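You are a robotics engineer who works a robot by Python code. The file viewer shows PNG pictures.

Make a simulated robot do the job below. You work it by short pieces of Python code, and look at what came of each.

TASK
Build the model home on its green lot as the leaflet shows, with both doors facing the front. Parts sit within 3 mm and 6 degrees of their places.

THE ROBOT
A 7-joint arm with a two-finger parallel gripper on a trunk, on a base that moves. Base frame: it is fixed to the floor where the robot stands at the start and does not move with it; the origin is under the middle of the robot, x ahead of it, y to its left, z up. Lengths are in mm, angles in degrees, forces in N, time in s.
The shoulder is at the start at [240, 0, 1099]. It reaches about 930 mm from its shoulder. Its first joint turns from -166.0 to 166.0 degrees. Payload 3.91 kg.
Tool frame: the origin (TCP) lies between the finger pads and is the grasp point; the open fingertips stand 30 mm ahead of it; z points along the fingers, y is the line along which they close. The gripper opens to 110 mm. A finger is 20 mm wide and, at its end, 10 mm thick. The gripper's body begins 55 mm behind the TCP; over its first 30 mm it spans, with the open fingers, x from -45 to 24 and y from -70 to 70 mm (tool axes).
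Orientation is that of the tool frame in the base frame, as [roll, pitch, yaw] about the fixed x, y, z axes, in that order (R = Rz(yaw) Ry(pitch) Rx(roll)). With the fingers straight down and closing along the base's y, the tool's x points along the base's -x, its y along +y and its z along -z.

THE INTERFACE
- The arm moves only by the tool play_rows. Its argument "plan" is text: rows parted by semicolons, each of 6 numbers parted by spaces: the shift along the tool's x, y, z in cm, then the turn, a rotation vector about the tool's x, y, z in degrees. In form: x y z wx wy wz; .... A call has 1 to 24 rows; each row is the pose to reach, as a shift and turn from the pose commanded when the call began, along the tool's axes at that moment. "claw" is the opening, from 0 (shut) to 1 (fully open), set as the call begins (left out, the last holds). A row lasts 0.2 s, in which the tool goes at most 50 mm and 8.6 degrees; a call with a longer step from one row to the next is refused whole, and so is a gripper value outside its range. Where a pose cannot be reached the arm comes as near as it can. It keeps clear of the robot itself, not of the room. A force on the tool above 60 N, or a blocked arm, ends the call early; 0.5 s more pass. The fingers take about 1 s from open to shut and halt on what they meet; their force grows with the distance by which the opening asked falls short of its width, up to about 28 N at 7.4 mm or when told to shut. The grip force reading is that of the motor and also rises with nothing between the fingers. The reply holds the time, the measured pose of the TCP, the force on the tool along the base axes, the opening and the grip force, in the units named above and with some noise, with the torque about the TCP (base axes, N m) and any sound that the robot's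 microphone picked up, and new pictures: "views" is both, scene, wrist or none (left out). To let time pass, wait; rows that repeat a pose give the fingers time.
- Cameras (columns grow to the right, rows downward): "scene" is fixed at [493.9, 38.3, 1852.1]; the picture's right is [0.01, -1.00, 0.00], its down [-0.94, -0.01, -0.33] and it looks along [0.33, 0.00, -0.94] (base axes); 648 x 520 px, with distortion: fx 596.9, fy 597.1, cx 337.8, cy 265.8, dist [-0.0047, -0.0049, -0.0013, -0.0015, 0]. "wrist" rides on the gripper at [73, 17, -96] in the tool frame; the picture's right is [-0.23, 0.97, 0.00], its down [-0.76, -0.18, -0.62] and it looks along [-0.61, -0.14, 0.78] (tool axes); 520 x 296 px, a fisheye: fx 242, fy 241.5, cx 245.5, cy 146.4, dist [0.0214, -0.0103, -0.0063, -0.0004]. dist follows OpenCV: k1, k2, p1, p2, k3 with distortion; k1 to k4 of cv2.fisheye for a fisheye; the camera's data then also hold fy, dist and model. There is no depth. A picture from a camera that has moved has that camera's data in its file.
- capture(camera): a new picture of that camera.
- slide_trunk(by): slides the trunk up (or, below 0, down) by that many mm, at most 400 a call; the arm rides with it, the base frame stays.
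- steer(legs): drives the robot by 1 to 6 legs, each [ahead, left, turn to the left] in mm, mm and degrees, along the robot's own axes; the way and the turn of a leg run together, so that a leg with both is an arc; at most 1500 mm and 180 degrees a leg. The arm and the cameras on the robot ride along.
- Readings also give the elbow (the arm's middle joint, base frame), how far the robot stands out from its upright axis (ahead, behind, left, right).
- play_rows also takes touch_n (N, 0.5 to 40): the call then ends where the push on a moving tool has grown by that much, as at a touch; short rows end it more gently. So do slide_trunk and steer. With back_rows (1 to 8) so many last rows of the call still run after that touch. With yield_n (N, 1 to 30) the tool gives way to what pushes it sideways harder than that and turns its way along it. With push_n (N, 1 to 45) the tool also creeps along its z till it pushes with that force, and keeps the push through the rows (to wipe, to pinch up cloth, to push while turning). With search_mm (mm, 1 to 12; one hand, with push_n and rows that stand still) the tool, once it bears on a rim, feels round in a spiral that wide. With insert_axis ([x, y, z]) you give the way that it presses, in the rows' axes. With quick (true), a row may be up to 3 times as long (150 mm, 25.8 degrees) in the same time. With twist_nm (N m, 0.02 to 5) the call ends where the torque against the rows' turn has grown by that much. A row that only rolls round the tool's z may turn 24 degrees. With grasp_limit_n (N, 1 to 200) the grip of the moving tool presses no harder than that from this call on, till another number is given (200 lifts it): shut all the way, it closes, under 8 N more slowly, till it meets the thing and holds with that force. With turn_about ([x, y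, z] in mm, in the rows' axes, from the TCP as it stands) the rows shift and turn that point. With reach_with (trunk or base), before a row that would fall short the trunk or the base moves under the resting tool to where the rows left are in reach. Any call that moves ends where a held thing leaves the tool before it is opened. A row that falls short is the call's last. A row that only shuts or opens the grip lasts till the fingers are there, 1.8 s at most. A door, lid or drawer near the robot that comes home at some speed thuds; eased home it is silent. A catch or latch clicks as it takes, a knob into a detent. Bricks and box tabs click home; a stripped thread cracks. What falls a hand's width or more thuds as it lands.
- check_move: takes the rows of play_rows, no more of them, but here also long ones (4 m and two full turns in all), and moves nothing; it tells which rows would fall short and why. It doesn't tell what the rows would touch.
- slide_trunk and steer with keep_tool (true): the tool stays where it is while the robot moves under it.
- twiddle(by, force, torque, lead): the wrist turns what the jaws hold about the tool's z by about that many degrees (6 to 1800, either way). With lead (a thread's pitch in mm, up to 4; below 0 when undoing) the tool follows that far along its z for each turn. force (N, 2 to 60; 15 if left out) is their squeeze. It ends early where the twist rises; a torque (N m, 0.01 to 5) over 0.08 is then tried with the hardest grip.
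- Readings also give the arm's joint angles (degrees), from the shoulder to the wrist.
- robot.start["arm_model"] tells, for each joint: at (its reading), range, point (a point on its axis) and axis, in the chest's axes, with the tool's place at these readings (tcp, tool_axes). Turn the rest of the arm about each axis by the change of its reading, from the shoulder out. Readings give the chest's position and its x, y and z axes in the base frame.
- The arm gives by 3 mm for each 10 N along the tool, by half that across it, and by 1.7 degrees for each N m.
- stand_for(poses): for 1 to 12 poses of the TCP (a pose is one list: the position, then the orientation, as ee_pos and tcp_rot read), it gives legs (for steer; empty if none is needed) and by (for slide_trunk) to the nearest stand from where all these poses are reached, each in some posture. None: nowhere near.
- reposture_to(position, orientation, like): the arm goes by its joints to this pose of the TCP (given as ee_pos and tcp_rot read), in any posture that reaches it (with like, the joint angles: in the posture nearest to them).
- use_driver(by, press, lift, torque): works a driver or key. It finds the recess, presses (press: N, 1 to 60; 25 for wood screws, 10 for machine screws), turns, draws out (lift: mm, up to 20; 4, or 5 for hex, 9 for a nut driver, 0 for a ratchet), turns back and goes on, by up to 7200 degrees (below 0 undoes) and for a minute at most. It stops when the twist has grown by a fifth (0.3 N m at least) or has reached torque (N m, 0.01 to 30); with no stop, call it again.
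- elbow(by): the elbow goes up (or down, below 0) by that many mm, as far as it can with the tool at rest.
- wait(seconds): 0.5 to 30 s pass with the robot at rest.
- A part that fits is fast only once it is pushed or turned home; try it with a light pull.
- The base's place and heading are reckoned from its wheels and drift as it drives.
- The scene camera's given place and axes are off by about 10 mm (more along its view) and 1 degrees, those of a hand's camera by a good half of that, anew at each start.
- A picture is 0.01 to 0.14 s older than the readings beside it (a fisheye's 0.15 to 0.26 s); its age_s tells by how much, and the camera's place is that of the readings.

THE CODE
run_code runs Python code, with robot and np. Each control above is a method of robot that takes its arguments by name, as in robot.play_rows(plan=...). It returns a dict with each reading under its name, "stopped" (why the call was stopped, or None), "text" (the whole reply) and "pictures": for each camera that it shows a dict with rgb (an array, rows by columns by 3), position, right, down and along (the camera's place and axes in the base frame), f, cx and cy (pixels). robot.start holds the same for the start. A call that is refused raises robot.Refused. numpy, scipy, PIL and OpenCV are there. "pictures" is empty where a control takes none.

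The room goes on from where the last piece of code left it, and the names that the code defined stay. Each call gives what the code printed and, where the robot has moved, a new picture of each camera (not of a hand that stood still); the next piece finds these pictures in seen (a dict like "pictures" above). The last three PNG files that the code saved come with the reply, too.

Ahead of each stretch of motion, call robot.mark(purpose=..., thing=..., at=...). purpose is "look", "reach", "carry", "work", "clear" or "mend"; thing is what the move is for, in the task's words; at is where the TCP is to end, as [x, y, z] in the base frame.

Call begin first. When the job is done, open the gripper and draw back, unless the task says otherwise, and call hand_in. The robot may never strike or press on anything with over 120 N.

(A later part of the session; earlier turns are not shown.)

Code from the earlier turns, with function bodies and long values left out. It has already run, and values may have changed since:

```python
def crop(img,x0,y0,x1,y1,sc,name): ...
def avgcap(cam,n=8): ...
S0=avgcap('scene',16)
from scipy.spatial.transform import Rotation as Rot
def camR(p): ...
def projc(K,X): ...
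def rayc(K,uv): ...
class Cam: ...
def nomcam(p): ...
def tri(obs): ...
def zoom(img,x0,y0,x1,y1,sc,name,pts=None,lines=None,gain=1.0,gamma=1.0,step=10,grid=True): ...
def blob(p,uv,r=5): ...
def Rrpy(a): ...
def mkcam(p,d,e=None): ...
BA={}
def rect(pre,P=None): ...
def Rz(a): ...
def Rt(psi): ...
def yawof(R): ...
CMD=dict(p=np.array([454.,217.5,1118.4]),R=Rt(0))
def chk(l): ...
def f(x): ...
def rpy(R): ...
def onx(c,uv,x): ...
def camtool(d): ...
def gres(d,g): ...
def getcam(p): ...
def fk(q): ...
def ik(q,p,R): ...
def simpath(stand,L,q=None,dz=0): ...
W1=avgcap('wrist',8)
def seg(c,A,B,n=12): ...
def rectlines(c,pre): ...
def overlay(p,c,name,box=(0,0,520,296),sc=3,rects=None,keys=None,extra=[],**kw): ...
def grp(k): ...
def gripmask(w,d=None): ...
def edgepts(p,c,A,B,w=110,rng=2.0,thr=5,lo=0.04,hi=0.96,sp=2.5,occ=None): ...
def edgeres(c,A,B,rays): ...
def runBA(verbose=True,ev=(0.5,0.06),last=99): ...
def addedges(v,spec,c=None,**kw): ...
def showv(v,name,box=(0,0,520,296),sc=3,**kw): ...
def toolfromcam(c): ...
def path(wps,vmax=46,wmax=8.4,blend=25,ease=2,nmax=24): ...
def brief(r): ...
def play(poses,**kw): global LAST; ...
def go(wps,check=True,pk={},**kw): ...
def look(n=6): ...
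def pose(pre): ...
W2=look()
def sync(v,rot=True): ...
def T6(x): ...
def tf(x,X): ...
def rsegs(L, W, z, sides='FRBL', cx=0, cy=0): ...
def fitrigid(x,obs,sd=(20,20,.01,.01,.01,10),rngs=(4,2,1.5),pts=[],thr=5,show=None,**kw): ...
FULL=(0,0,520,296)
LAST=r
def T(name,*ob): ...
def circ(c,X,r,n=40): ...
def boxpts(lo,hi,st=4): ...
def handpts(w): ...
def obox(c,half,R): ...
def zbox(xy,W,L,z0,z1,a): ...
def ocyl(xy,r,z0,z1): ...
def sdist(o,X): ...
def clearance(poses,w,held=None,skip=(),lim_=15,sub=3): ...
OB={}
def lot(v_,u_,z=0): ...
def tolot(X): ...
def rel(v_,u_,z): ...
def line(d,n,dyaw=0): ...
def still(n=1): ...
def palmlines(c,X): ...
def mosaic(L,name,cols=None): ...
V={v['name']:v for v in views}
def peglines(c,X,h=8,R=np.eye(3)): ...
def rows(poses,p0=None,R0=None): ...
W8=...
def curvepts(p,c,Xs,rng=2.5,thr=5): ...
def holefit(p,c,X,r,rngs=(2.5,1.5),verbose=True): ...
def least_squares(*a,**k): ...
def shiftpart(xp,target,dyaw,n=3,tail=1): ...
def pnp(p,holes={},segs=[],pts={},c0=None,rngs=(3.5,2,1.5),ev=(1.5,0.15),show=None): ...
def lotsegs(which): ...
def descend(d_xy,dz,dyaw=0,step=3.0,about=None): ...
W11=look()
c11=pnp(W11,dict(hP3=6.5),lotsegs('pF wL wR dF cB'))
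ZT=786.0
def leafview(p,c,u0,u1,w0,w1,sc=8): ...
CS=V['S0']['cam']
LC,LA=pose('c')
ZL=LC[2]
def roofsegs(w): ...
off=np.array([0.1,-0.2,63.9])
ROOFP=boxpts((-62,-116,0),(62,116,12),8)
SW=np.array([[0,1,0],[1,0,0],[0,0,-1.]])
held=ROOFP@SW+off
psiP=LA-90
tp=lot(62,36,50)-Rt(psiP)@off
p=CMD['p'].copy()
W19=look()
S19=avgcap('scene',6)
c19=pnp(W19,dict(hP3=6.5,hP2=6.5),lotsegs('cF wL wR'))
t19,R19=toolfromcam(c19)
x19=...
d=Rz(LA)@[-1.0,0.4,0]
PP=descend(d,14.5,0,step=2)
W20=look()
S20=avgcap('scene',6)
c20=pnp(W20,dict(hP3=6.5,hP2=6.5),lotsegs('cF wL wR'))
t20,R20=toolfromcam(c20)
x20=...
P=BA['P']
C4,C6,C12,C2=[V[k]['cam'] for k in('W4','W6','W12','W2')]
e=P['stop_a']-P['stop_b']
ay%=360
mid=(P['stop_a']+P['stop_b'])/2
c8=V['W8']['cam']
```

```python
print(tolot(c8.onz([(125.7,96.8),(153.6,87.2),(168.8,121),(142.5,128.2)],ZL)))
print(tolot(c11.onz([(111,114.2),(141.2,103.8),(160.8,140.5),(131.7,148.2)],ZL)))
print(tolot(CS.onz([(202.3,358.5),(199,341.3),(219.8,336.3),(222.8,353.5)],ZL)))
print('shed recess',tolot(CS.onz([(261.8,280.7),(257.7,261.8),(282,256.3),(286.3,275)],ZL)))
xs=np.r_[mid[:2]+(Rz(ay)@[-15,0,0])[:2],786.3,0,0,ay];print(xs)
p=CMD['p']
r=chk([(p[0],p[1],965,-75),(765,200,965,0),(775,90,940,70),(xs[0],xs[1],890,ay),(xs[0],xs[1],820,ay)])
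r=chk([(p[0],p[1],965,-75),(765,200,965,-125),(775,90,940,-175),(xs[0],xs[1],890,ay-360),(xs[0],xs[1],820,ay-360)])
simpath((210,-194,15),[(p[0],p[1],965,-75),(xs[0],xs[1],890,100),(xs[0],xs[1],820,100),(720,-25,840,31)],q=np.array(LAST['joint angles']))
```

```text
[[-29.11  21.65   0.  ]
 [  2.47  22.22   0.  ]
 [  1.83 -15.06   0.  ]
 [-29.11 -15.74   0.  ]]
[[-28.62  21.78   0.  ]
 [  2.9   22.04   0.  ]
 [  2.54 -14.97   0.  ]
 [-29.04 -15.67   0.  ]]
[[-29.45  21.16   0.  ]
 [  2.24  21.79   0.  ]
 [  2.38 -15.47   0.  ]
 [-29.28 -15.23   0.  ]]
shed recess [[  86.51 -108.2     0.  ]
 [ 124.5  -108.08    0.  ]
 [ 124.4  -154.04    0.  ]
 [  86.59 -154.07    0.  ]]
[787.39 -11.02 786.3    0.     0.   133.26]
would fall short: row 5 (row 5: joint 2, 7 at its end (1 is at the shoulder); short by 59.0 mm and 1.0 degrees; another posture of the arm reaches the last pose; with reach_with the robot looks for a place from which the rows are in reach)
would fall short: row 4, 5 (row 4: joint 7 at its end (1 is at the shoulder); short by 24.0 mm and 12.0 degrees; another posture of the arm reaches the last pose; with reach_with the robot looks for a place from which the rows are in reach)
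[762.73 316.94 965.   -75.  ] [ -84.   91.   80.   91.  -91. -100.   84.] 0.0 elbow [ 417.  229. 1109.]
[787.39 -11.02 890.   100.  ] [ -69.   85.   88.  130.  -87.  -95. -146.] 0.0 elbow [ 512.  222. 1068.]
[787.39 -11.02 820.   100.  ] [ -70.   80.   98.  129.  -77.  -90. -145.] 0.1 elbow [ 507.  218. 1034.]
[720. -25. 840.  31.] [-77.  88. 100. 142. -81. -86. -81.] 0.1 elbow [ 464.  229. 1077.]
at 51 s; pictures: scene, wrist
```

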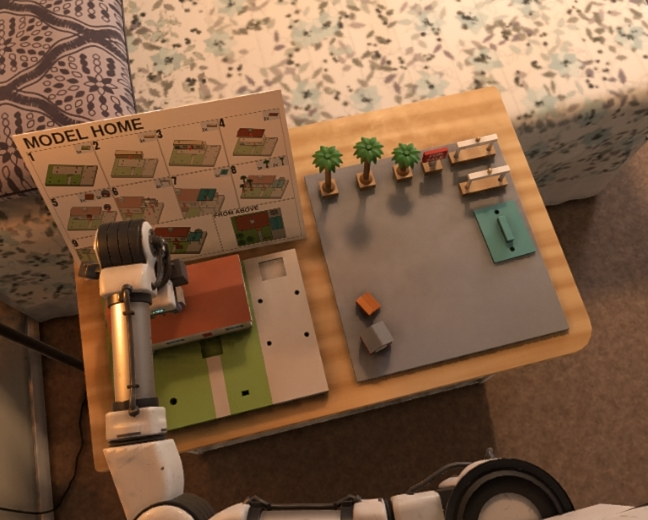

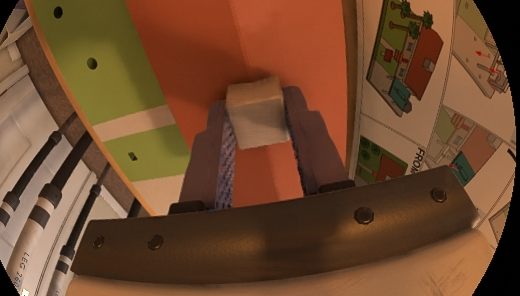

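```python
def Rtl(psi,lean): return Rt(psi)@Rot.from_euler('y',lean,degrees=True).as_matrix()
for k in('rearpeg','frontpeg'): OB.pop(k)
OB['roof0']=zbox(lot(62.4,36.5),124,232,ZL+50,ZL+60,LA)
for sg in(-1,1):
    Rr=Rz(LA)@Rot.from_euler('y',sg*16.2,degrees=True).as_matrix();OB['roof%+d'%sg]=obox(lot(62.4+sg*31,36.5,69)-Rr[:,2]*4,[32.3,116,4],Rr)
OB['cube']=zbox(lot(62.4,36.5),30,30,ZL+60,ZL+100,LA)
csh,ash=pose('sheave_');OB['shed']=zbox(csh,40,48,ZT,832,ash);OB['steps']=zbox(xs,30,36,ZT,805.4,xs[5])
TIP=np.array([0,0,31.4])
def steppose(x,up=0): R=Rtl(x[5]-180,20);return tf(x,(2.5,0,9.3+up))-R@TIP,R
CMD.update(p=t20-[0,0,2])
p=CMD['p'].copy()
robot.mark(purpose='clear',thing='roof of the model home',at=[float(p[0]),float(p[1]),960.])
r=play([(p+[0,0,2],CMD['R'])]*3,claw=48/110)
robot.mark(purpose='reach',thing='front steps',at=steppose(xs)[0].round(1).tolist())
pg,Rg=steppose(xs,30)
PP=path([(p[0],p[1],965,-74.9),(lot(25,-150,150),Rtl(-55,14)),steppose(xs,75),(pg,Rg)],blend=25);clearance(PP,48,skip=('table',),lim_=20)
t=robot.check_move(plan=rows(PP+[steppose(xs)]))['text'];print(t)
if LAST['gripper_width']>42 and 'short' not in t:
    r=play(PP+PP[-1:]*2)
    W21=look();S21=avgcap('scene',6)
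```

```text
t 51.9 ee [763.7, 315.8, 916.7] [-179.9, 0.1, 105.2] F [1.6, 0.5, -0.7] T [-0.02, 0.03, -0.01] w 47.2 0.0 q [-85.1, 87.0, 83.8, 91.2, -87.2, -96.3, 83.9] elb [414.0, 222.5, 1082.9] stopped None
    mean force [0.31, -0.31, 0.34]
    joints allow a turn about the tool's z of [80.0, -260.0]
12 rows; {('f+', 'roof+1'): (16.7, 0), ('f+', 'cube'): (9.3, 0), ('f-', 'roof-1'): (16.5, 0), ('f-', 'cube'): (8.7, 0), ('f-', 'shed'): (8.9, 11), ('f+', 'steps'): (19.1, 11), ('f-', 'steps'): (19.1, 11)}
every row is in reach
t 54.8 ee [792.1, -17.4, 855.2] [-179.9, -20.0, 133.3] F [-0.8, -0.3, 0.8] T [0.0, 0.03, -0.01] w 47.2 0.0 q [-54.7, 96.4, 101.9, 122.8, -91.1, -96.4, -5.8] elb [600.3, 189.1, 1132.1] stopped None
    mean force [0.01, 0.11, -0.67]
    joints allow a turn about the tool's z of [170.0, -170.0]
cmd [793.03 -17.02 855.11] -46.74 ee [792.1, -17.4, 855.2] cam->tool [792.64 -17.28 855.4 ] -46.8 z [-0.2354, 0.2495, -0.9393]
at 55 s; pictures: scene, wrist
```

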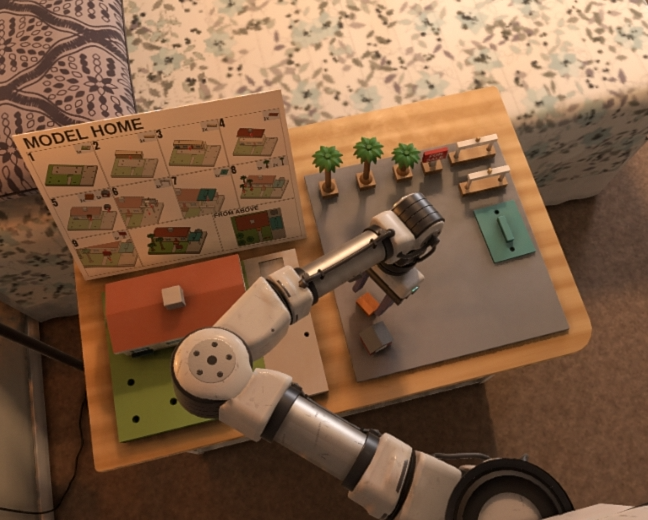

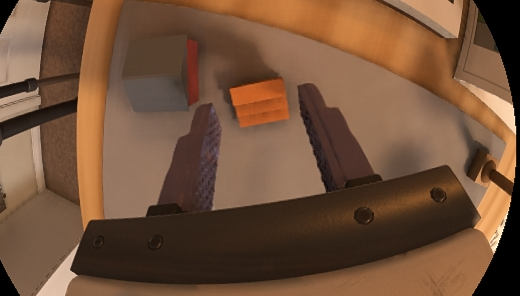

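```python
STEPS=[((15,-18,19),(15,18,19)),((-15,18,9),(-15,-18,9))]+[((a,sg*18,z),(b,sg*18,z)) if sg>0 else ((b,sg*18,z),(a,sg*18,z)) for sg in(1,-1) for a,b,z in[(15,3,19),(3,-6,14),(-6,-15,9)]]
c21=getcam(W21);t21,R21=toolfromcam(c21)
x21=fitrigid(xs,[(W21,c21,STEPS)],sd=(4,4,.7,.01,.01,3),rngs=(4,2,1.5),show={0:('a.png',(190,50,340,150),9)})
print(x21[:3]-xs[:3])
OB.pop('steps');CMD.update(p=t21)
PP=path([steppose(x21,18),steppose(x21)],vmax=12,ease=1,blend=4);clearance(PP,47.2)
```

```text
fit [787.45 -10.89 786.82   0.     0.   132.98] sd [0.06 0.07 0.33 0.01 0.01 0.23] [(0, 21, -0.01), (0, 19, 0.03), (0, 7, -0.04), (0, 5, -0.12), (0, 4, 0.19), (0, 7, -0.09), (0, 5, 0.08), (0, 4, 0.13)]
[0.06 0.12 0.52]
4 rows; {('f-', 'shed'): (8.9, 0), ('f+', 'table'): (8.0, 3), ('f-', 'table'): (8.0, 3)}
at 55 s; pictures: a.png
```

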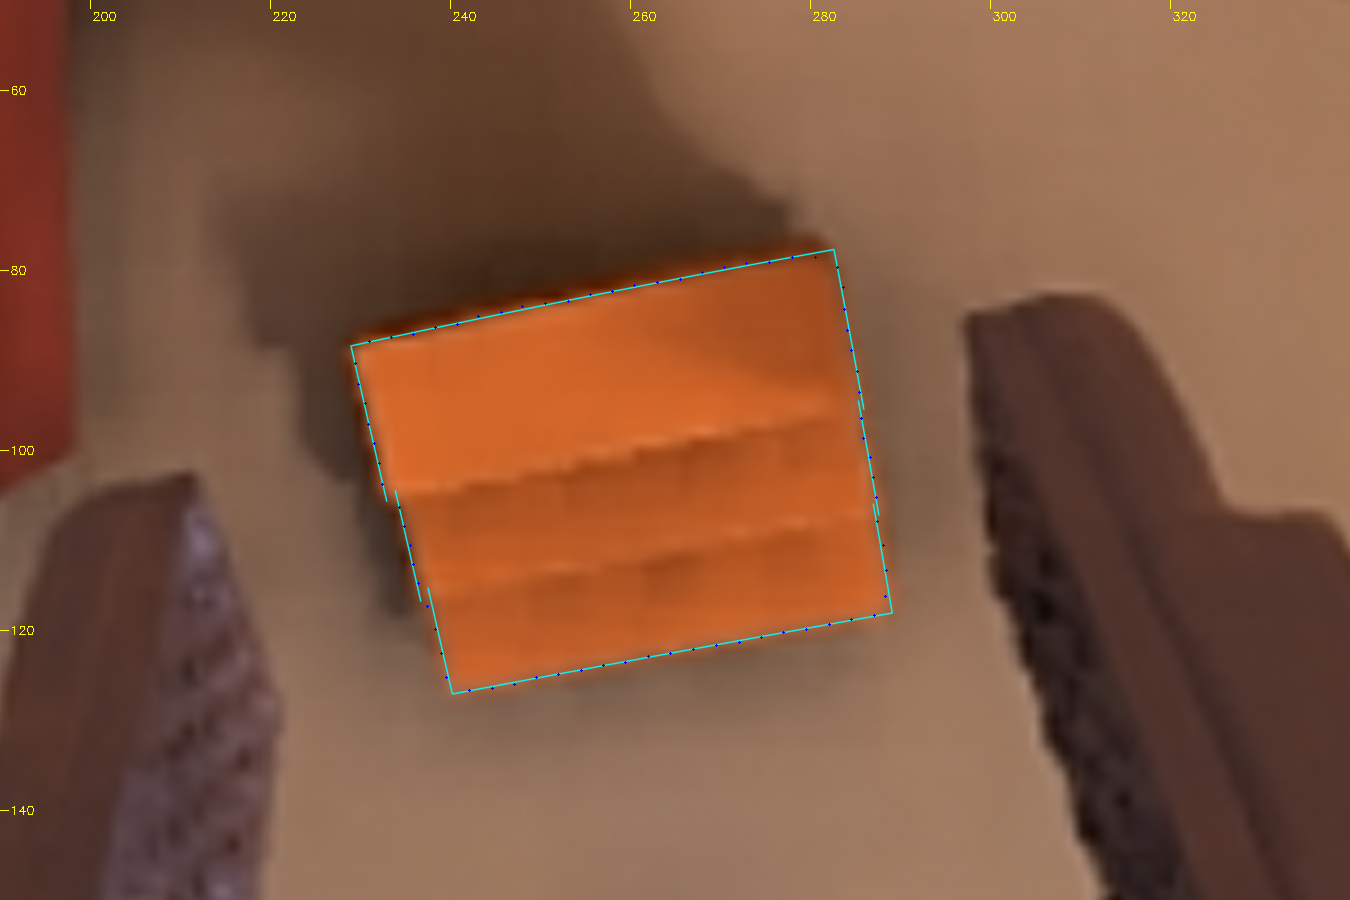

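```python
r=play(PP+PP[-1:])
r=play(still(2),claw=0,grasp_limit_n=18)
W22=look(4);c22=getcam(W22);t22,R22=toolfromcam(c22)
x22=fitrigid(x21,[(W22,c22,STEPS)],sd=(4,4,1,.01,.01,3),rngs=(4,2,1.5),show={0:('a.png',(190,50,340,160),9)})
def inhand(x,t,R): Q,q=T6(x);return R.T@(q-t),R.T@Q
def toolfor(x,H): Q,q=T6(x);R=Q@H[1].T;return q-R@H[0],R
def partfrom(t,R,H):
    Q=R@H[1];a=np.degrees(np.arctan2(Q[1,0]-Q[0,1],Q[0,0]+Q[1,1]));w=Rot.from_matrix(Rz(-a)@Q).as_rotvec(degrees=True);return np.r_[t+R@H[0],w[0],w[1],a]
HS=inhand(x22,t22,R22);print(HS,'tip corners over base',[(t22+R22@[a,0,31.4])[2]-x22[2] for a in(-10,10)])
```

```text
t 56.0 ee [792.3, -17.1, 826.3] [-179.9, -19.9, 132.7] F [0.2, -0.5, 0.0] T [0.02, -0.01, -0.02] w 47.2 0.0 q [-53.8, 95.1, 105.5, 122.1, -88.2, -94.0, -5.7] elb [605.9, 186.6, 1120.0] stopped None
    joints allow a turn about the tool's z of [170.0, -170.0]
t 57.4 ee [792.3, -17.2, 826.3] [-179.9, -19.9, 132.7] F [0.3, 0.0, 0.1] T [-0.01, -0.01, 0.01] w 35.6 15.9 q [-53.8, 95.1, 105.5, 122.1, -88.2, -94.0, -5.7] elb [605.9, 186.6, 1120.0] stopped None
    mean force [0.0, -0.07, -0.03]
    joints allow a turn about the tool's z of [170.0, -170.0]
cmd [793.07 -16.92 825.63] -47.02 ee [792.3, -17.2, 826.3] cam->tool [792.42 -16.72 825.35] -47.26 z [-0.2328, 0.2502, -0.9398]
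fit [787.36 -10.8  786.55   0.     0.   132.99] sd [2.93 2.73 0.34 0.01 0.01 0.21] [(0, 26, -0.02), (0, 22, -0.0)]
(array([-5.95,  0.35, 39.12]), array([[ 0.94, -0.  ,  0.34],
       [-0.  , -1.  , -0.  ],
       [ 0.34, -0.  , -0.94]])) tip corners over base [np.float64(5.876367903203118), np.float64(12.71163668848942)]
at 57 s; pictures: scene, wrist, a.png
```

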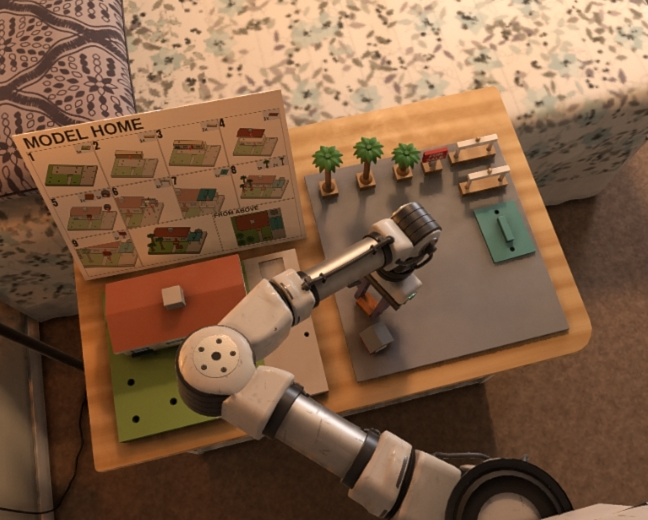

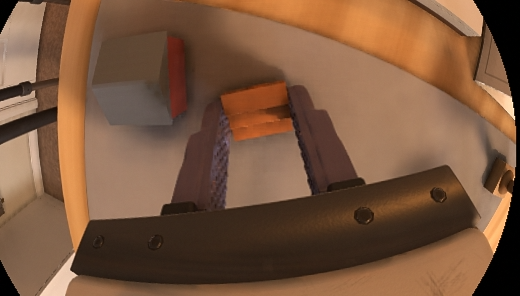

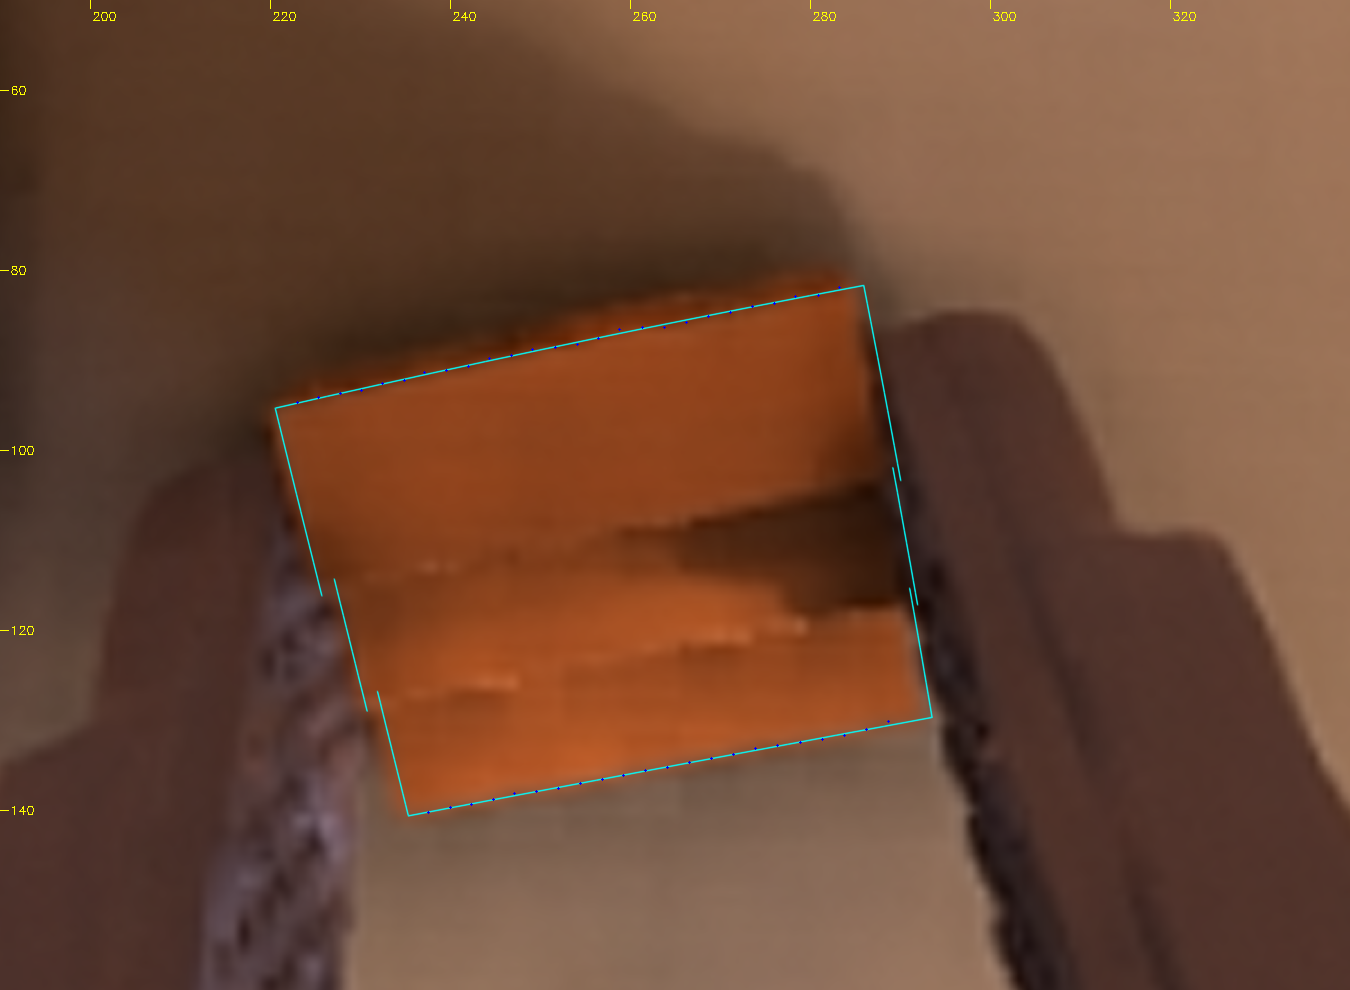

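```python
HS[0][1]=-0.15
def lp(v_,u_,z,dy=0): return np.r_[lot(v_,u_,z),0,0,LA+dy]
held=boxpts((-15,-18,0),(15,18,19))@HS[1].T+HS[0]
CMD.update(p=t22,R=Rz(yawof(R22)-yawof(CMD['R']))@CMD['R'])
robot.mark(purpose='carry',thing='front steps',at=toolfor(lp(-13.4,3.2,-4),HS)[0].round(1).tolist())
print(tolot(x22[:3]))
wps=[toolfor(x22+[0,0,62,0,0,-3],HS),toolfor(lp(-45,-140,52,62),HS),toolfor(lp(-40,-5,36,4),HS),toolfor(lp(-13.6,3.2,6),HS)]
PP=path(wps,blend=25);clearance(PP,35.6,held,skip=('table',),lim_=25)
t=robot.check_move(plan=rows(PP))['text'];print(t)
if 'short' not in t:
    r=play(PP+PP[-1:]*2)
    W23=look();S23=avgcap('scene',6)
    c23=pnp(W23,dict(hP3=6.5,hP2=6.5,hP1=6.5,hC3=4.5,hC4=4.5),lotsegs('cF wL wR dF'),show='a.png');sync(dict(cam=c23));t23,R23=toolfromcam(c23)
    x23=fitrigid(partfrom(t23,R23,HS),[(W23,c23,STEPS[:2])],sd=(.5,.5,.3,.01,.01,1),rngs=(2,1.5),show={0:('b.png',(190,50,340,160),9)})
    print('steps in lot',tolot(x23[:3]),x23[3:5],x23[5]-LA)
```

```text
[  -0.35 -286.27  -15.76]
18 rows; {('f-', 'shed'): (13.5, 0), ('held', 'shed'): (23.6, 0), ('held', 'roof0'): (15.2, 16), ('held', 'roof-1'): (18.3, 16), ('f+', 'roof0'): (12.3, 17), ('f+', 'roof-1'): (15.2, 17), ('f-', 'roof0'): (12.1, 17), ('held', 'front'): (4.7, 17), ('f+', 'front'): (7.9, 17), ('f-', 'front'): (7.8, 17), ('f-', 'roof-1'): (15.0, 17), ('held', 'lot'): (6.2, 17), ('f+', 'lot'): (13.4, 17), ('f-', 'lot'): (13.4, 17)}
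every row is in reach
t 61.5 ee [691.0, 261.1, 846.7] [-179.7, -20.1, 15.1] F [0.1, -0.4, 0.2] T [-0.01, -0.01, -0.01] w 35.6 16.8 q [-107.0, 99.2, 105.1, 119.7, -85.4, -52.9, 166.0] elb [281.5, 183.3, 1150.3] stopped None
    mean force [0.25, 0.58, -0.35]
    joints allow a turn about the tool's z of [0.0, -340.0]
cmd [690.94 262.78 847.11] -164.99 ee [691.0, 261.1, 846.7] cam->tool [691.06 261.51 846.68] -164.76 z [0.3294, 0.0946, -0.9394]
pnp e [-0.88  0.17  0.17 -0.09 -0.06 -0.12] [[0.0, -0.1], [0.0, -0.1], [0.0, 0.1], [0.2, -0.1], [-0.1, 0.1]] [(23, 0.38), (23, -0.16), (31, -0.03)]
vision tool [690.29 261.58 846.81] -164.86 [0.3305, 0.0925, -0.9393] cmd [690.94 262.78 847.11] -164.99
fit [697.74 263.87 808.03   0.1   -0.09  15.49] sd [0.17 0.48 0.3  0.01 0.01 0.33] [(0, 22, -0.01)]
steps in lot [-14.52   2.3    5.71] [ 0.1  -0.09] 0.2295032112194857
at 62 s; pictures: scene, wrist, a.png, b.png
```

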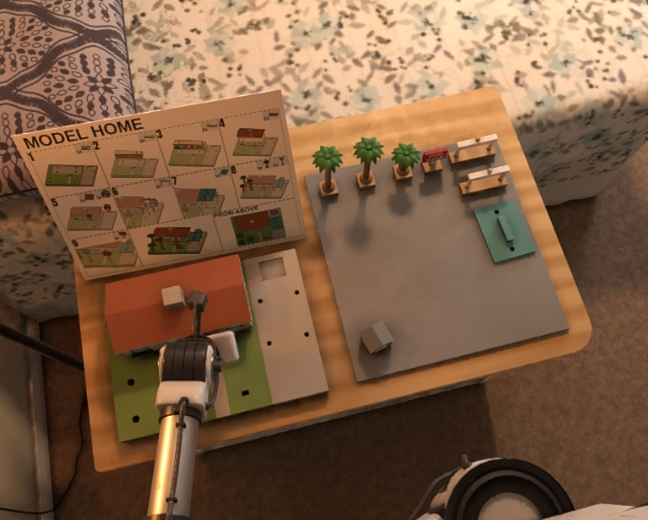

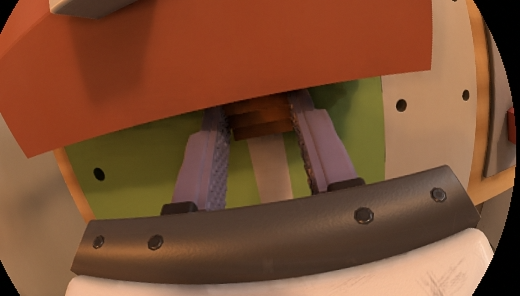

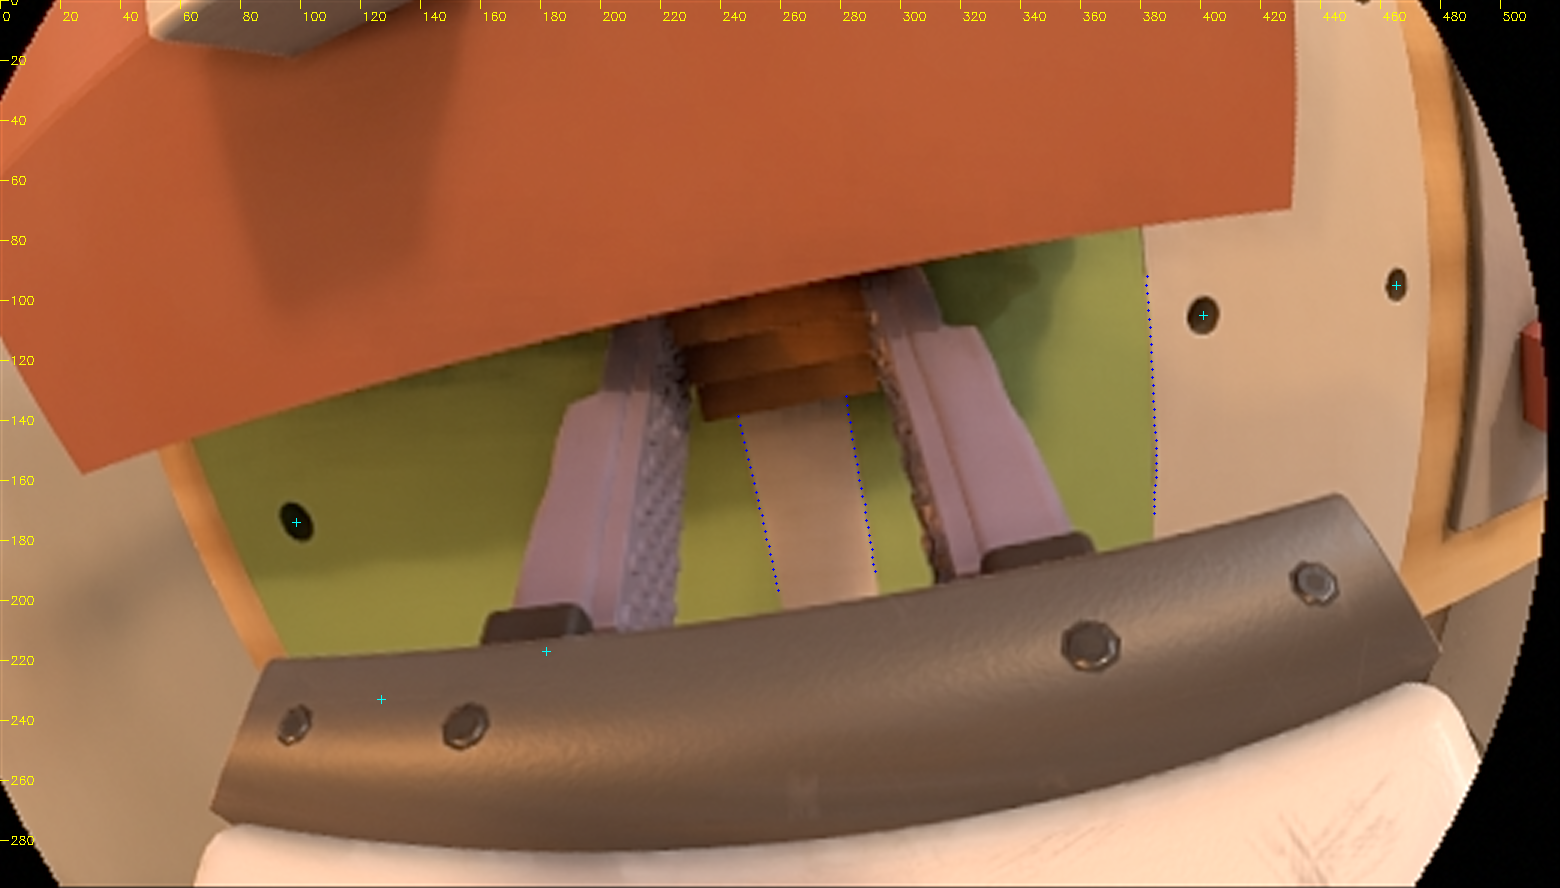

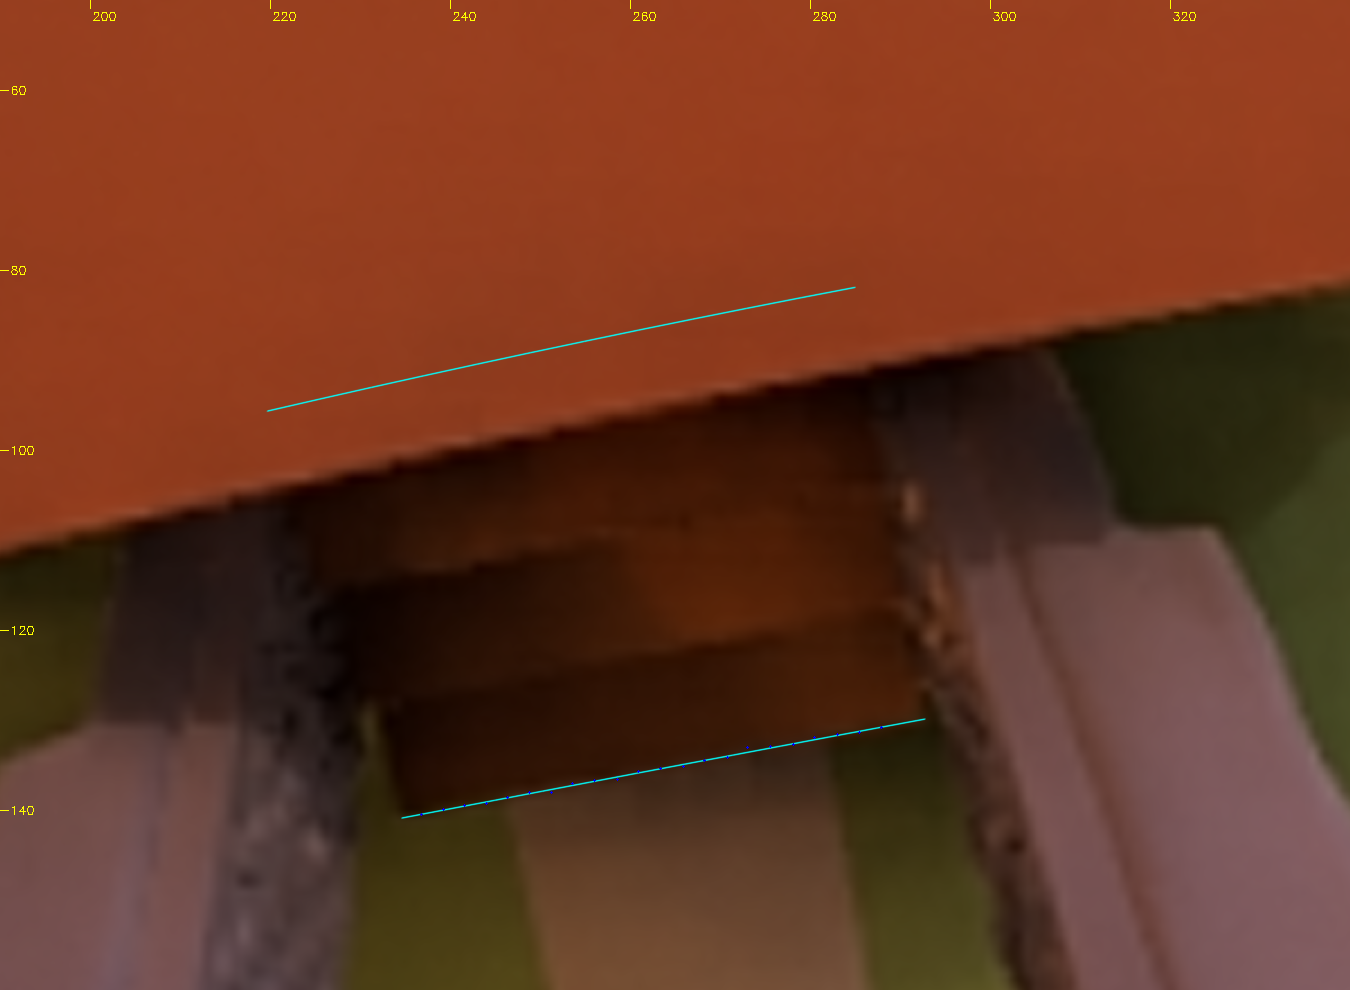

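```python
_hf=holefit
def holefit(p,c,X,r,rngs=(2.5,1.5),verbose=True):
    Y=np.array(X,float)
    if len(Y)==2: Y=c.onz(Y,ZL)[0]
    a=np.linspace(0,2*np.pi,36,endpoint=False)
    if len(curvepts(p,c,Y+np.c_[r*np.cos(a),r*np.sin(a),0*a],rngs[0]))<26: raise ValueError('hidden')
    return _hf(p,c,X,r,rngs,verbose)
c23=pnp(W23,dict(hP1=6.5,hC3=4.5,hC4=4.5),lotsegs('wL wR dF cR'));sync(dict(cam=c23));t23,R23=toolfromcam(c23)
x23=partfrom(t23,R23,HS);print('steps in lot',tolot(x23[:3]),x23[3:5],x23[5]-LA)
d=lot(-13.4,3.2)-x23[:3]
PP=descend(d,tolot(x23[:3])[2]+5.5,LA-x23[5],step=1.6,about=x23[:3])
t=robot.check_move(plan=rows(PP))['text'];print(t)
if 'short' not in t:
    r=play(PP+PP[-1:],touch_n=5)
    W24=look()
    c24=pnp(W24,dict(hP1=6.5,hC3=4.5,hC4=4.5),lotsegs('wL wR dF cR'));t24,R24=toolfromcam(c24)
    x24=fitrigid(partfrom(t24,R24,HS),[(W24,c24,STEPS[:2])],sd=(.5,.5,.3,.01,.01,1),rngs=(2,1.5),show={0:('b.png',(190,50,340,160),9)},gain=2)
    print('steps in lot',tolot(x24[:3]),x24[3:5],x24[5]-LA,tolot(partfrom(t24,R24,HS)[:3]))
```

```text
pnp e [-0.78  0.1   0.17 -0.06 -0.01 -0.11] [[0.1, -0.0], [0.2, -0.1], [-0.0, 0.1]] [(23, 0.38), (23, -0.15), (31, -0.03), (35, 0.06)]
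vision tool [690.31 261.55 846.84] -164.86 [0.3298, 0.0928, -0.9395] cmd [690.29 261.58 846.81] -164.86
steps in lot [-14.5    2.29   5.73] [ 0.13 -0.05] 0.1530379565996629
every row is in reach
t 63.7 ee [691.4, 262.4, 837.7] [-179.8, -20.1, 15.2] F [0.0, 0.1, 0.6] T [-0.03, -0.01, 0.02] w 35.6 16.1 q [-106.6, 98.2, 106.2, 119.1, -84.1, -52.4, 165.8] elb [284.8, 190.4, 1141.1] stopped None
    joints allow a turn about the tool's z of [0.0, -360.0]
cmd [691.12 262.74 835.61] -165.02 ee [691.4, 262.4, 837.7] cam->tool [691.29 264.2  836.63] -164.71 z [0.3305, 0.0941, -0.9391]
pnp e [ 0.   -1.34 -0.37  0.02 -0.01 -0.03] [[0.1, -0.0], [0.2, -0.0], [-0.1, 0.0]] [(20, 0.42), (20, -0.17), (28, 0.02), (31, 0.12)]
fit [698.26 265.13 797.52   0.16  -0.12  15.03] sd [0.17 0.48 0.3  0.01 0.01 0.5 ] [(0, 22, 0.04)]
steps in lot [-13.7    3.37  -4.79] [ 0.16 -0.12] -0.23201390639956898 [-13.13   3.37  -4.85]
at 64 s; pictures: scene, wrist, b.png
```

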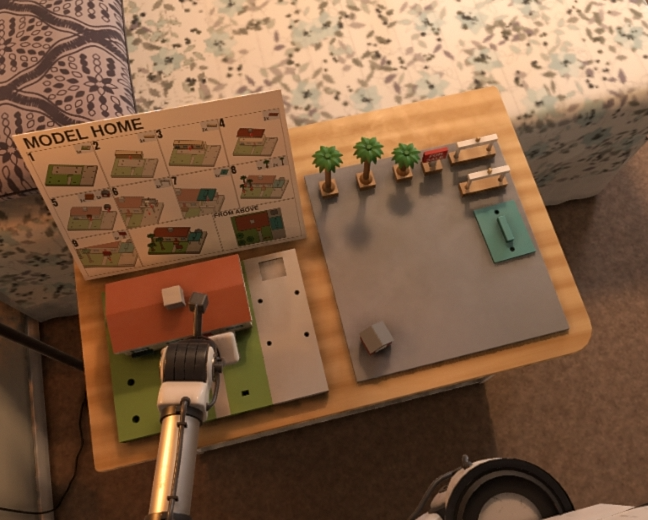

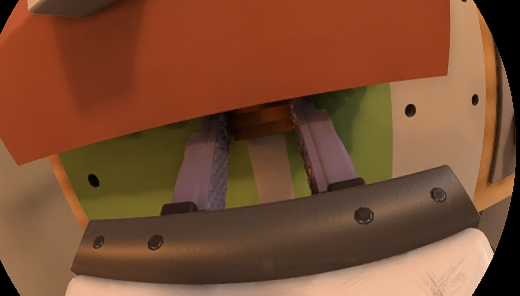

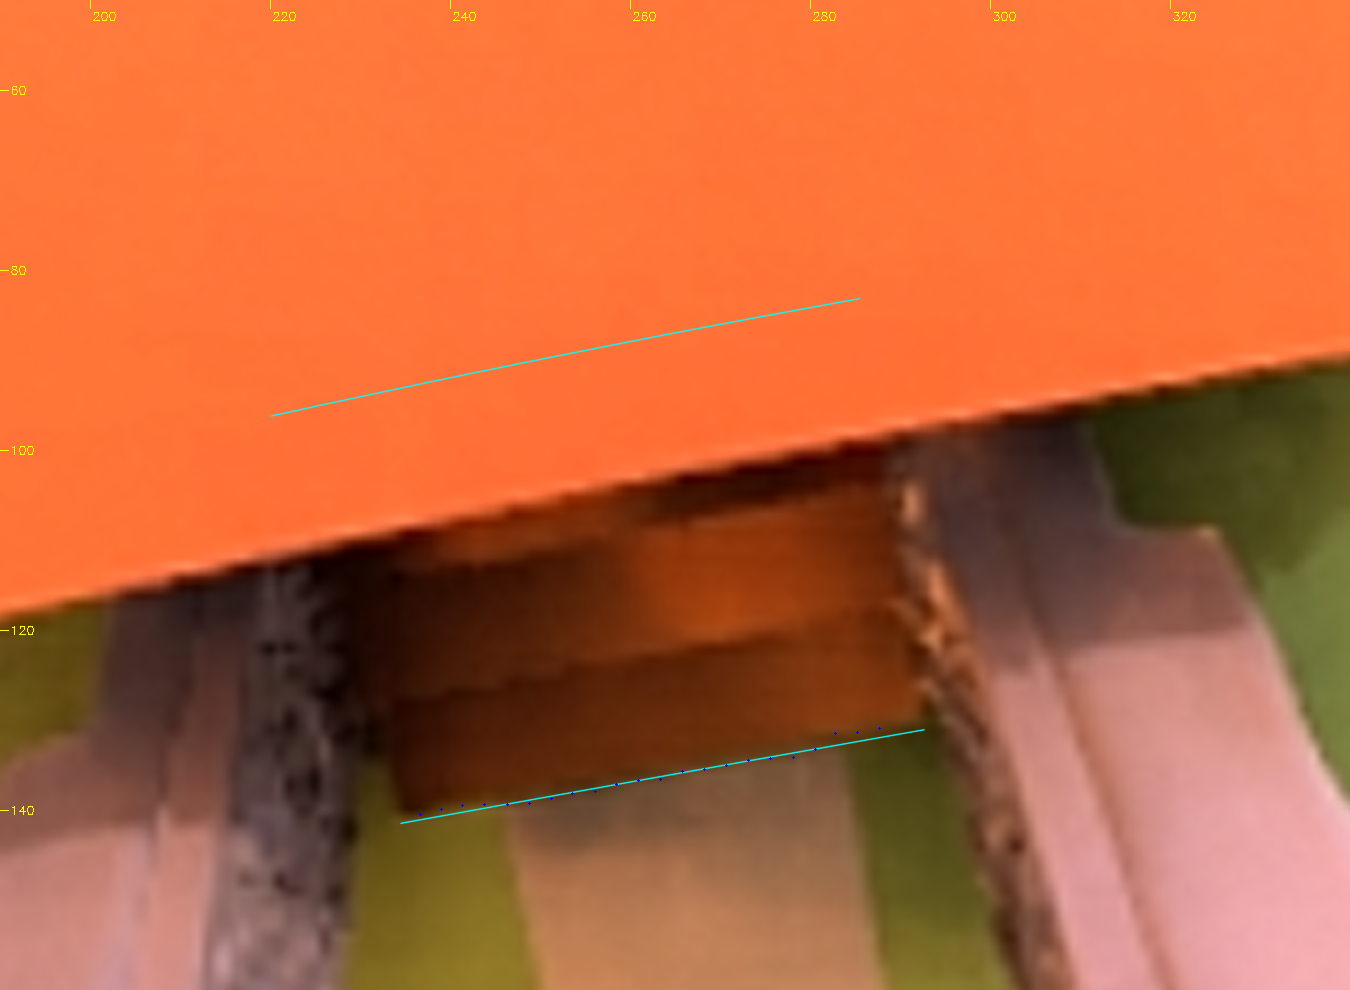

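```python
OB['steps']=zbox(lot(-13.4,3.2),30,36,ZL,ZL+14.5,LA)
SHED=[((-20,24,34),(20,24,34)),((20,-24,34),(-20,-24,34)),((20,24,34),(20,0,46)),((20,0,46),(20,-24,34)),((-20,-24,34),(-20,0,46)),((-20,0,46),(-20,24,34)),((-20,0,46),(20,0,46))]
xh=np.r_[csh[:2],786.3,0,0,ash]
print(T('ridgeB',(C12,(45,45.3)),(C4,(485.7,111.5)),(C2,(415.7,124))))
xh=fitrigid(xh,[(W21,c21,SHED[:2]+SHED[4:6]),(W22,c22,SHED[:2]+SHED[4:6])],sd=(3,3,.5,.01,.01,3),rngs=(3,2,1.5),show={1:('a.png',(80,15,200,135),8)})
p=CMD['p'].copy();R=CMD['R']
robot.mark(purpose='clear',thing='front steps',at=(p-R[:,2]*45).round(1).tolist())
r=play([(p+[0,0,1],R)]*3,claw=52/110)
robot.mark(purpose='reach',thing='shed',at=[float(xh[0]),float(xh[1]),846.])
PP=path([(p-R[:,2]*50,Rz(4)@R),(lot(-55,-150,105),Rtl(-105,8)),(xh[0],xh[1],905,xh[5]-94),(xh[0],xh[1],876,xh[5]-90)],blend=25);clearance(PP,52,skip=('table',),lim_=20)
t=robot.check_move(plan=rows(PP))['text'];print(t)
if LAST['gripper_width']>46 and 'short' not in t:
    r=play(PP+PP[-1:]*2)
    W25=look();S25=avgcap('scene',6)
    c25=getcam(W25);t25,R25=toolfromcam(c25)
    x25=fitrigid(xh,[(W25,c25,SHED[:6])],sd=(3,3,.7,.01,.01,3),rngs=(4,2,1.5),show={0:('b.png',(180,30,340,150),8)})
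```

```text
ridgeB [738.06 -15.09 832.9 ] [array([ 0.7, -0.2]), array([-0.1,  0.6]), array([ 0.4, -0.2])]
[738.06 -15.09 832.9 ]
fit [720.37 -24.71 786.59  -0.    -0.    30.78] sd [0.11 0.08 0.16 0.01 0.01 0.17] [(0, 14, -0.31), (0, 21, -0.21), (0, 13, -0.2), (0, 15, -0.27), (1, 17, -0.02), (1, 22, 0.02), (1, 14, 0.12), (1, 18, 0.26)]
t 64.9 ee [690.8, 263.1, 837.9] [-179.8, -20.2, 14.8] F [0.2, -0.3, -0.9] T [-0.01, 0.02, -0.01] w 51.7 0.1 q [-106.7, 98.2, 106.0, 119.1, -84.4, -52.5, 166.2] elb [286.8, 186.7, 1140.2] stopped None
    mean force [0.08, 0.27, 0.17]
    joints allow a turn about the tool's z of [0.0, -360.0]
16 rows; {('f+', 'lot'): (7.4, 0), ('f+', 'front'): (9.3, 0), ('f+', 'roof0'): (14.2, 4), ('f+', 'roof-1'): (14.1, 4), ('f+', 'steps'): (8.1, 0), ('f-', 'lot'): (7.5, 0), ('f-', 'front'): (9.5, 0), ('f-', 'roof0'): (15.8, 0), ('f-', 'roof-1'): (18.7, 0), ('f-', 'steps'): (7.8, 0), ('f+', 'shed'): (15.2, 15), ('f-', 'shed'): (15.2, 15)}
every row is in reach
t 68.6 ee [719.9, -25.2, 876.5] [179.8, 0.1, 121.0] F [-0.7, 0.3, -0.1] T [-0.03, 0.0, -0.02] w 51.7 0.0 q [-76.4, 105.3, 99.2, 142.5, -92.2, -72.2, 9.5] elb [469.5, 212.2, 1189.3] stopped None
    mean force [-0.24, 0.15, -0.68]
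    joints allow a turn about the tool's z of [160.0, -180.0]
cmd [720.37 -24.71 876.  ] -59.22 ee [719.9, -25.2, 876.5] cam->tool [720.5  -24.31 876.98] -59.01 z [0.0019, 0.0023, -1.0]
fit [720.66 -24.7  787.82   0.    -0.    30.84] sd [0.06 0.09 0.2  0.01 0.01 0.16] [(0, 25, 0.05), (0, 22, 0.08), (0, 17, -0.09), (0, 8, -0.21), (0, 7, -0.09), (0, 16, -0.08)]
at 69 s; pictures: scene, wrist, a.png, b.png
```

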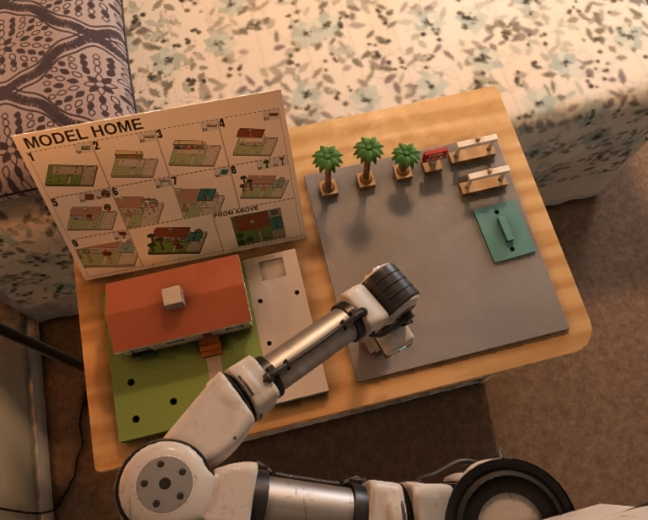

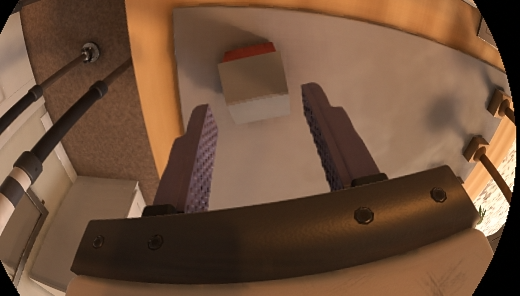

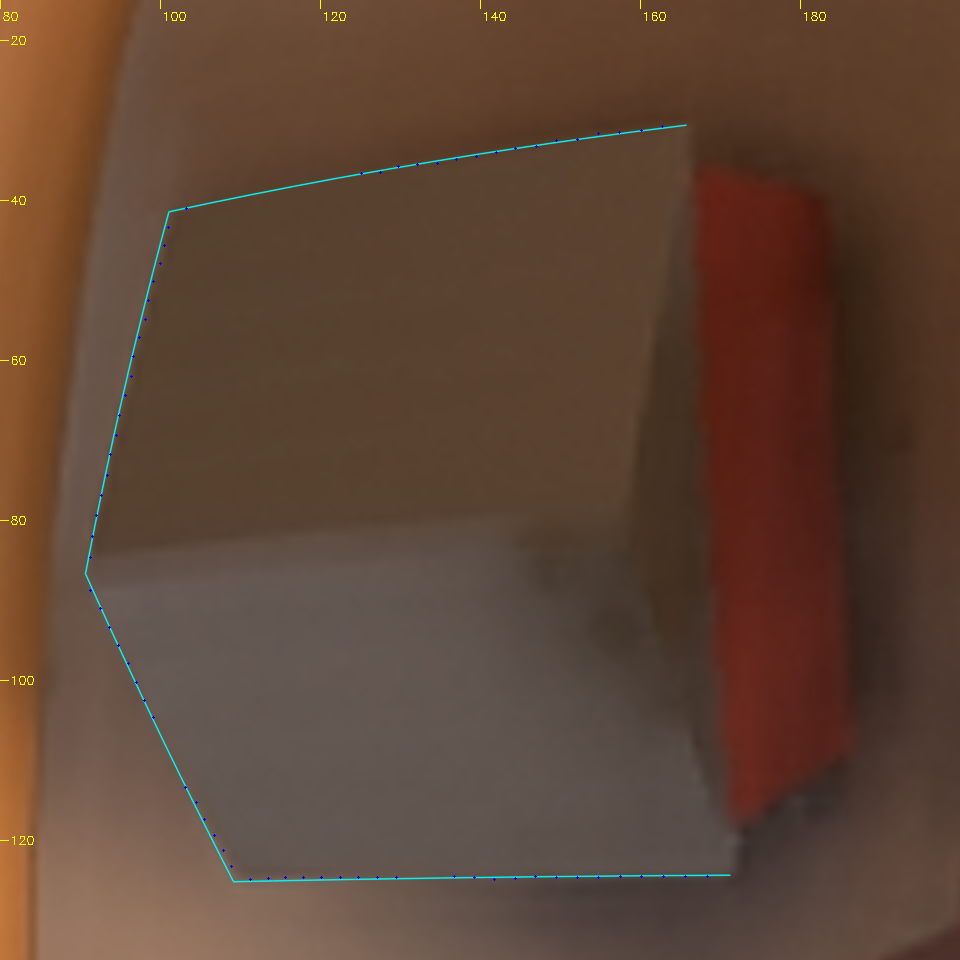

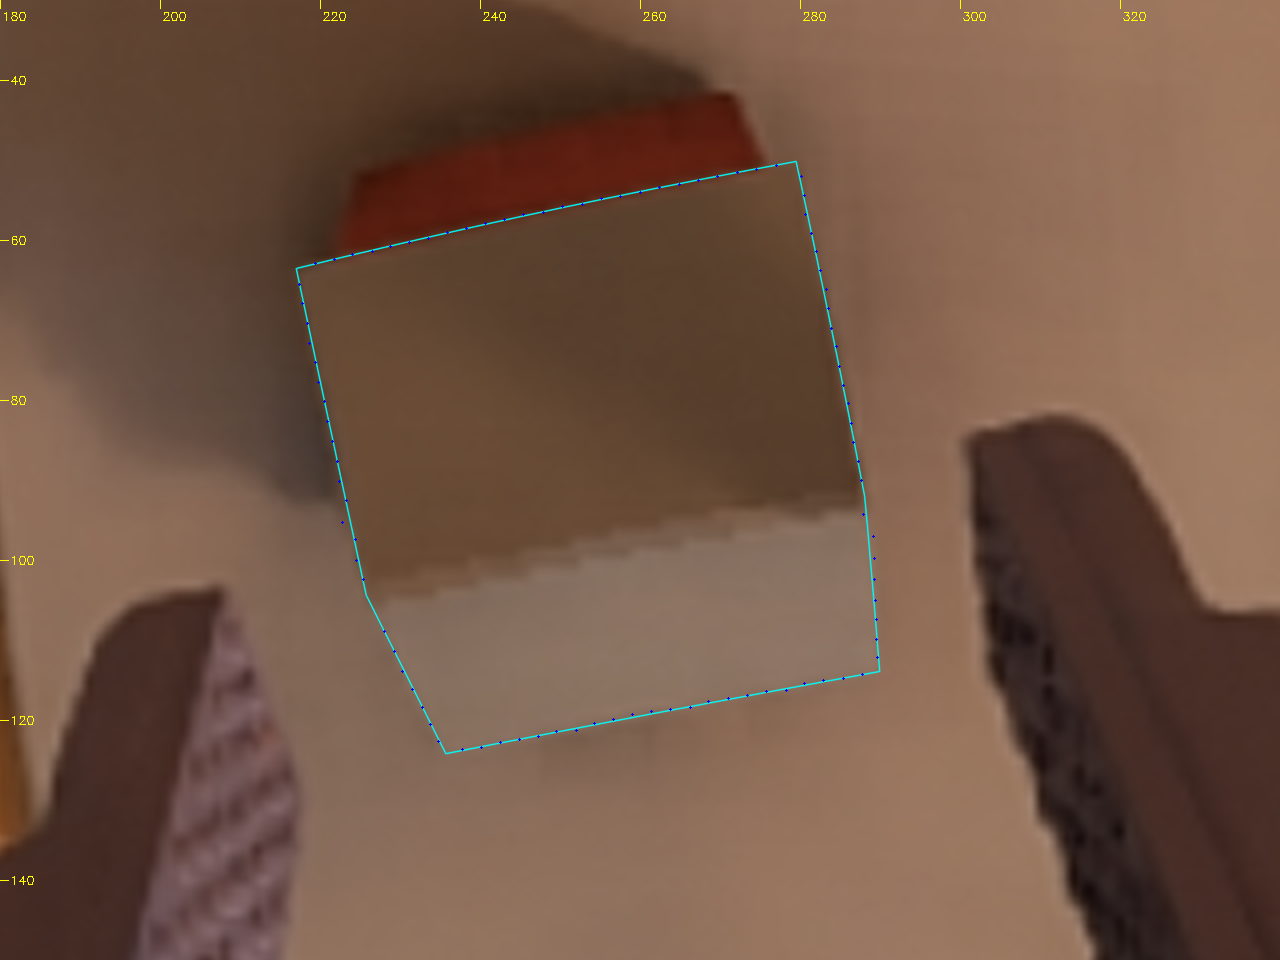

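```python
OB.pop('shed');CMD.update(p=t25,R=Rt(yawof(R25)))
PP=path([(x25[0],x25[1],x25[2]+59,x25[5]-90)],vmax=12,ease=1)
r=play(PP+PP[-1:])
r=play(still(2),claw=0)
W26=look(4);c26=getcam(W26);t26,R26=toolfromcam(c26)
SHB=((-18,22,0),(18,22,0))
x26=fitrigid(x25,[(W26,c26,SHED[:6])],sd=(3,3,1,.01,.01,3),rngs=(4,2,1.5))
zoom(W26,180,40,340,170,8,'a.png',gain=1.5,lines=[seg(c26,tf(x26,A),tf(x26,B)) for A,B in SHED+[SHB]])
HH=inhand(x26,t26,R26);print(HH)
```

```text
t 69.8 ee [720.9, -25.2, 847.4] [179.8, 0.1, 120.9] F [-0.7, -0.3, -0.2] T [0.01, 0.01, 0.05] w 51.7 0.0 q [-74.6, 103.3, 104.8, 141.9, -86.6, -70.3, 7.9] elb [477.8, 215.5, 1173.5] stopped None
    joints allow a turn about the tool's z of [160.0, -180.0]
t 71.0 ee [720.9, -25.1, 847.5] [179.8, 0.1, 120.9] F [0.3, 0.4, -0.7] T [0.0, 0.0, -0.02] w 38.9 15.5 q [-74.6, 103.4, 104.7, 141.9, -86.6, -70.3, 7.9] elb [479.0, 212.3, 1172.8] stopped None
    mean force [-0.02, -0.17, 0.06]
    joints allow a turn about the tool's z of [160.0, -180.0]
cmd [720.66 -24.7  846.82] -59.16 ee [720.9, -25.1, 847.5] cam->tool [720.22 -24.88 847.03] -59.02 z [0.0043, -0.0004, -1.0]
fit [720.28 -25.03 787.98   0.    -0.    31.08] sd [0.09 0.11 0.2  0.01 0.01 0.21] [(0, 30, 0.01), (0, 20, 0.05), (0, 6, -0.09), (0, 6, -0.09)]
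(array([-0.01, -0.24, 59.05]), array([[ 0.,  1., -0.],
       [ 1., -0.,  0.],
       [ 0., -0., -1.]]))
at 71 s; pictures: scene, wrist, a.png
```

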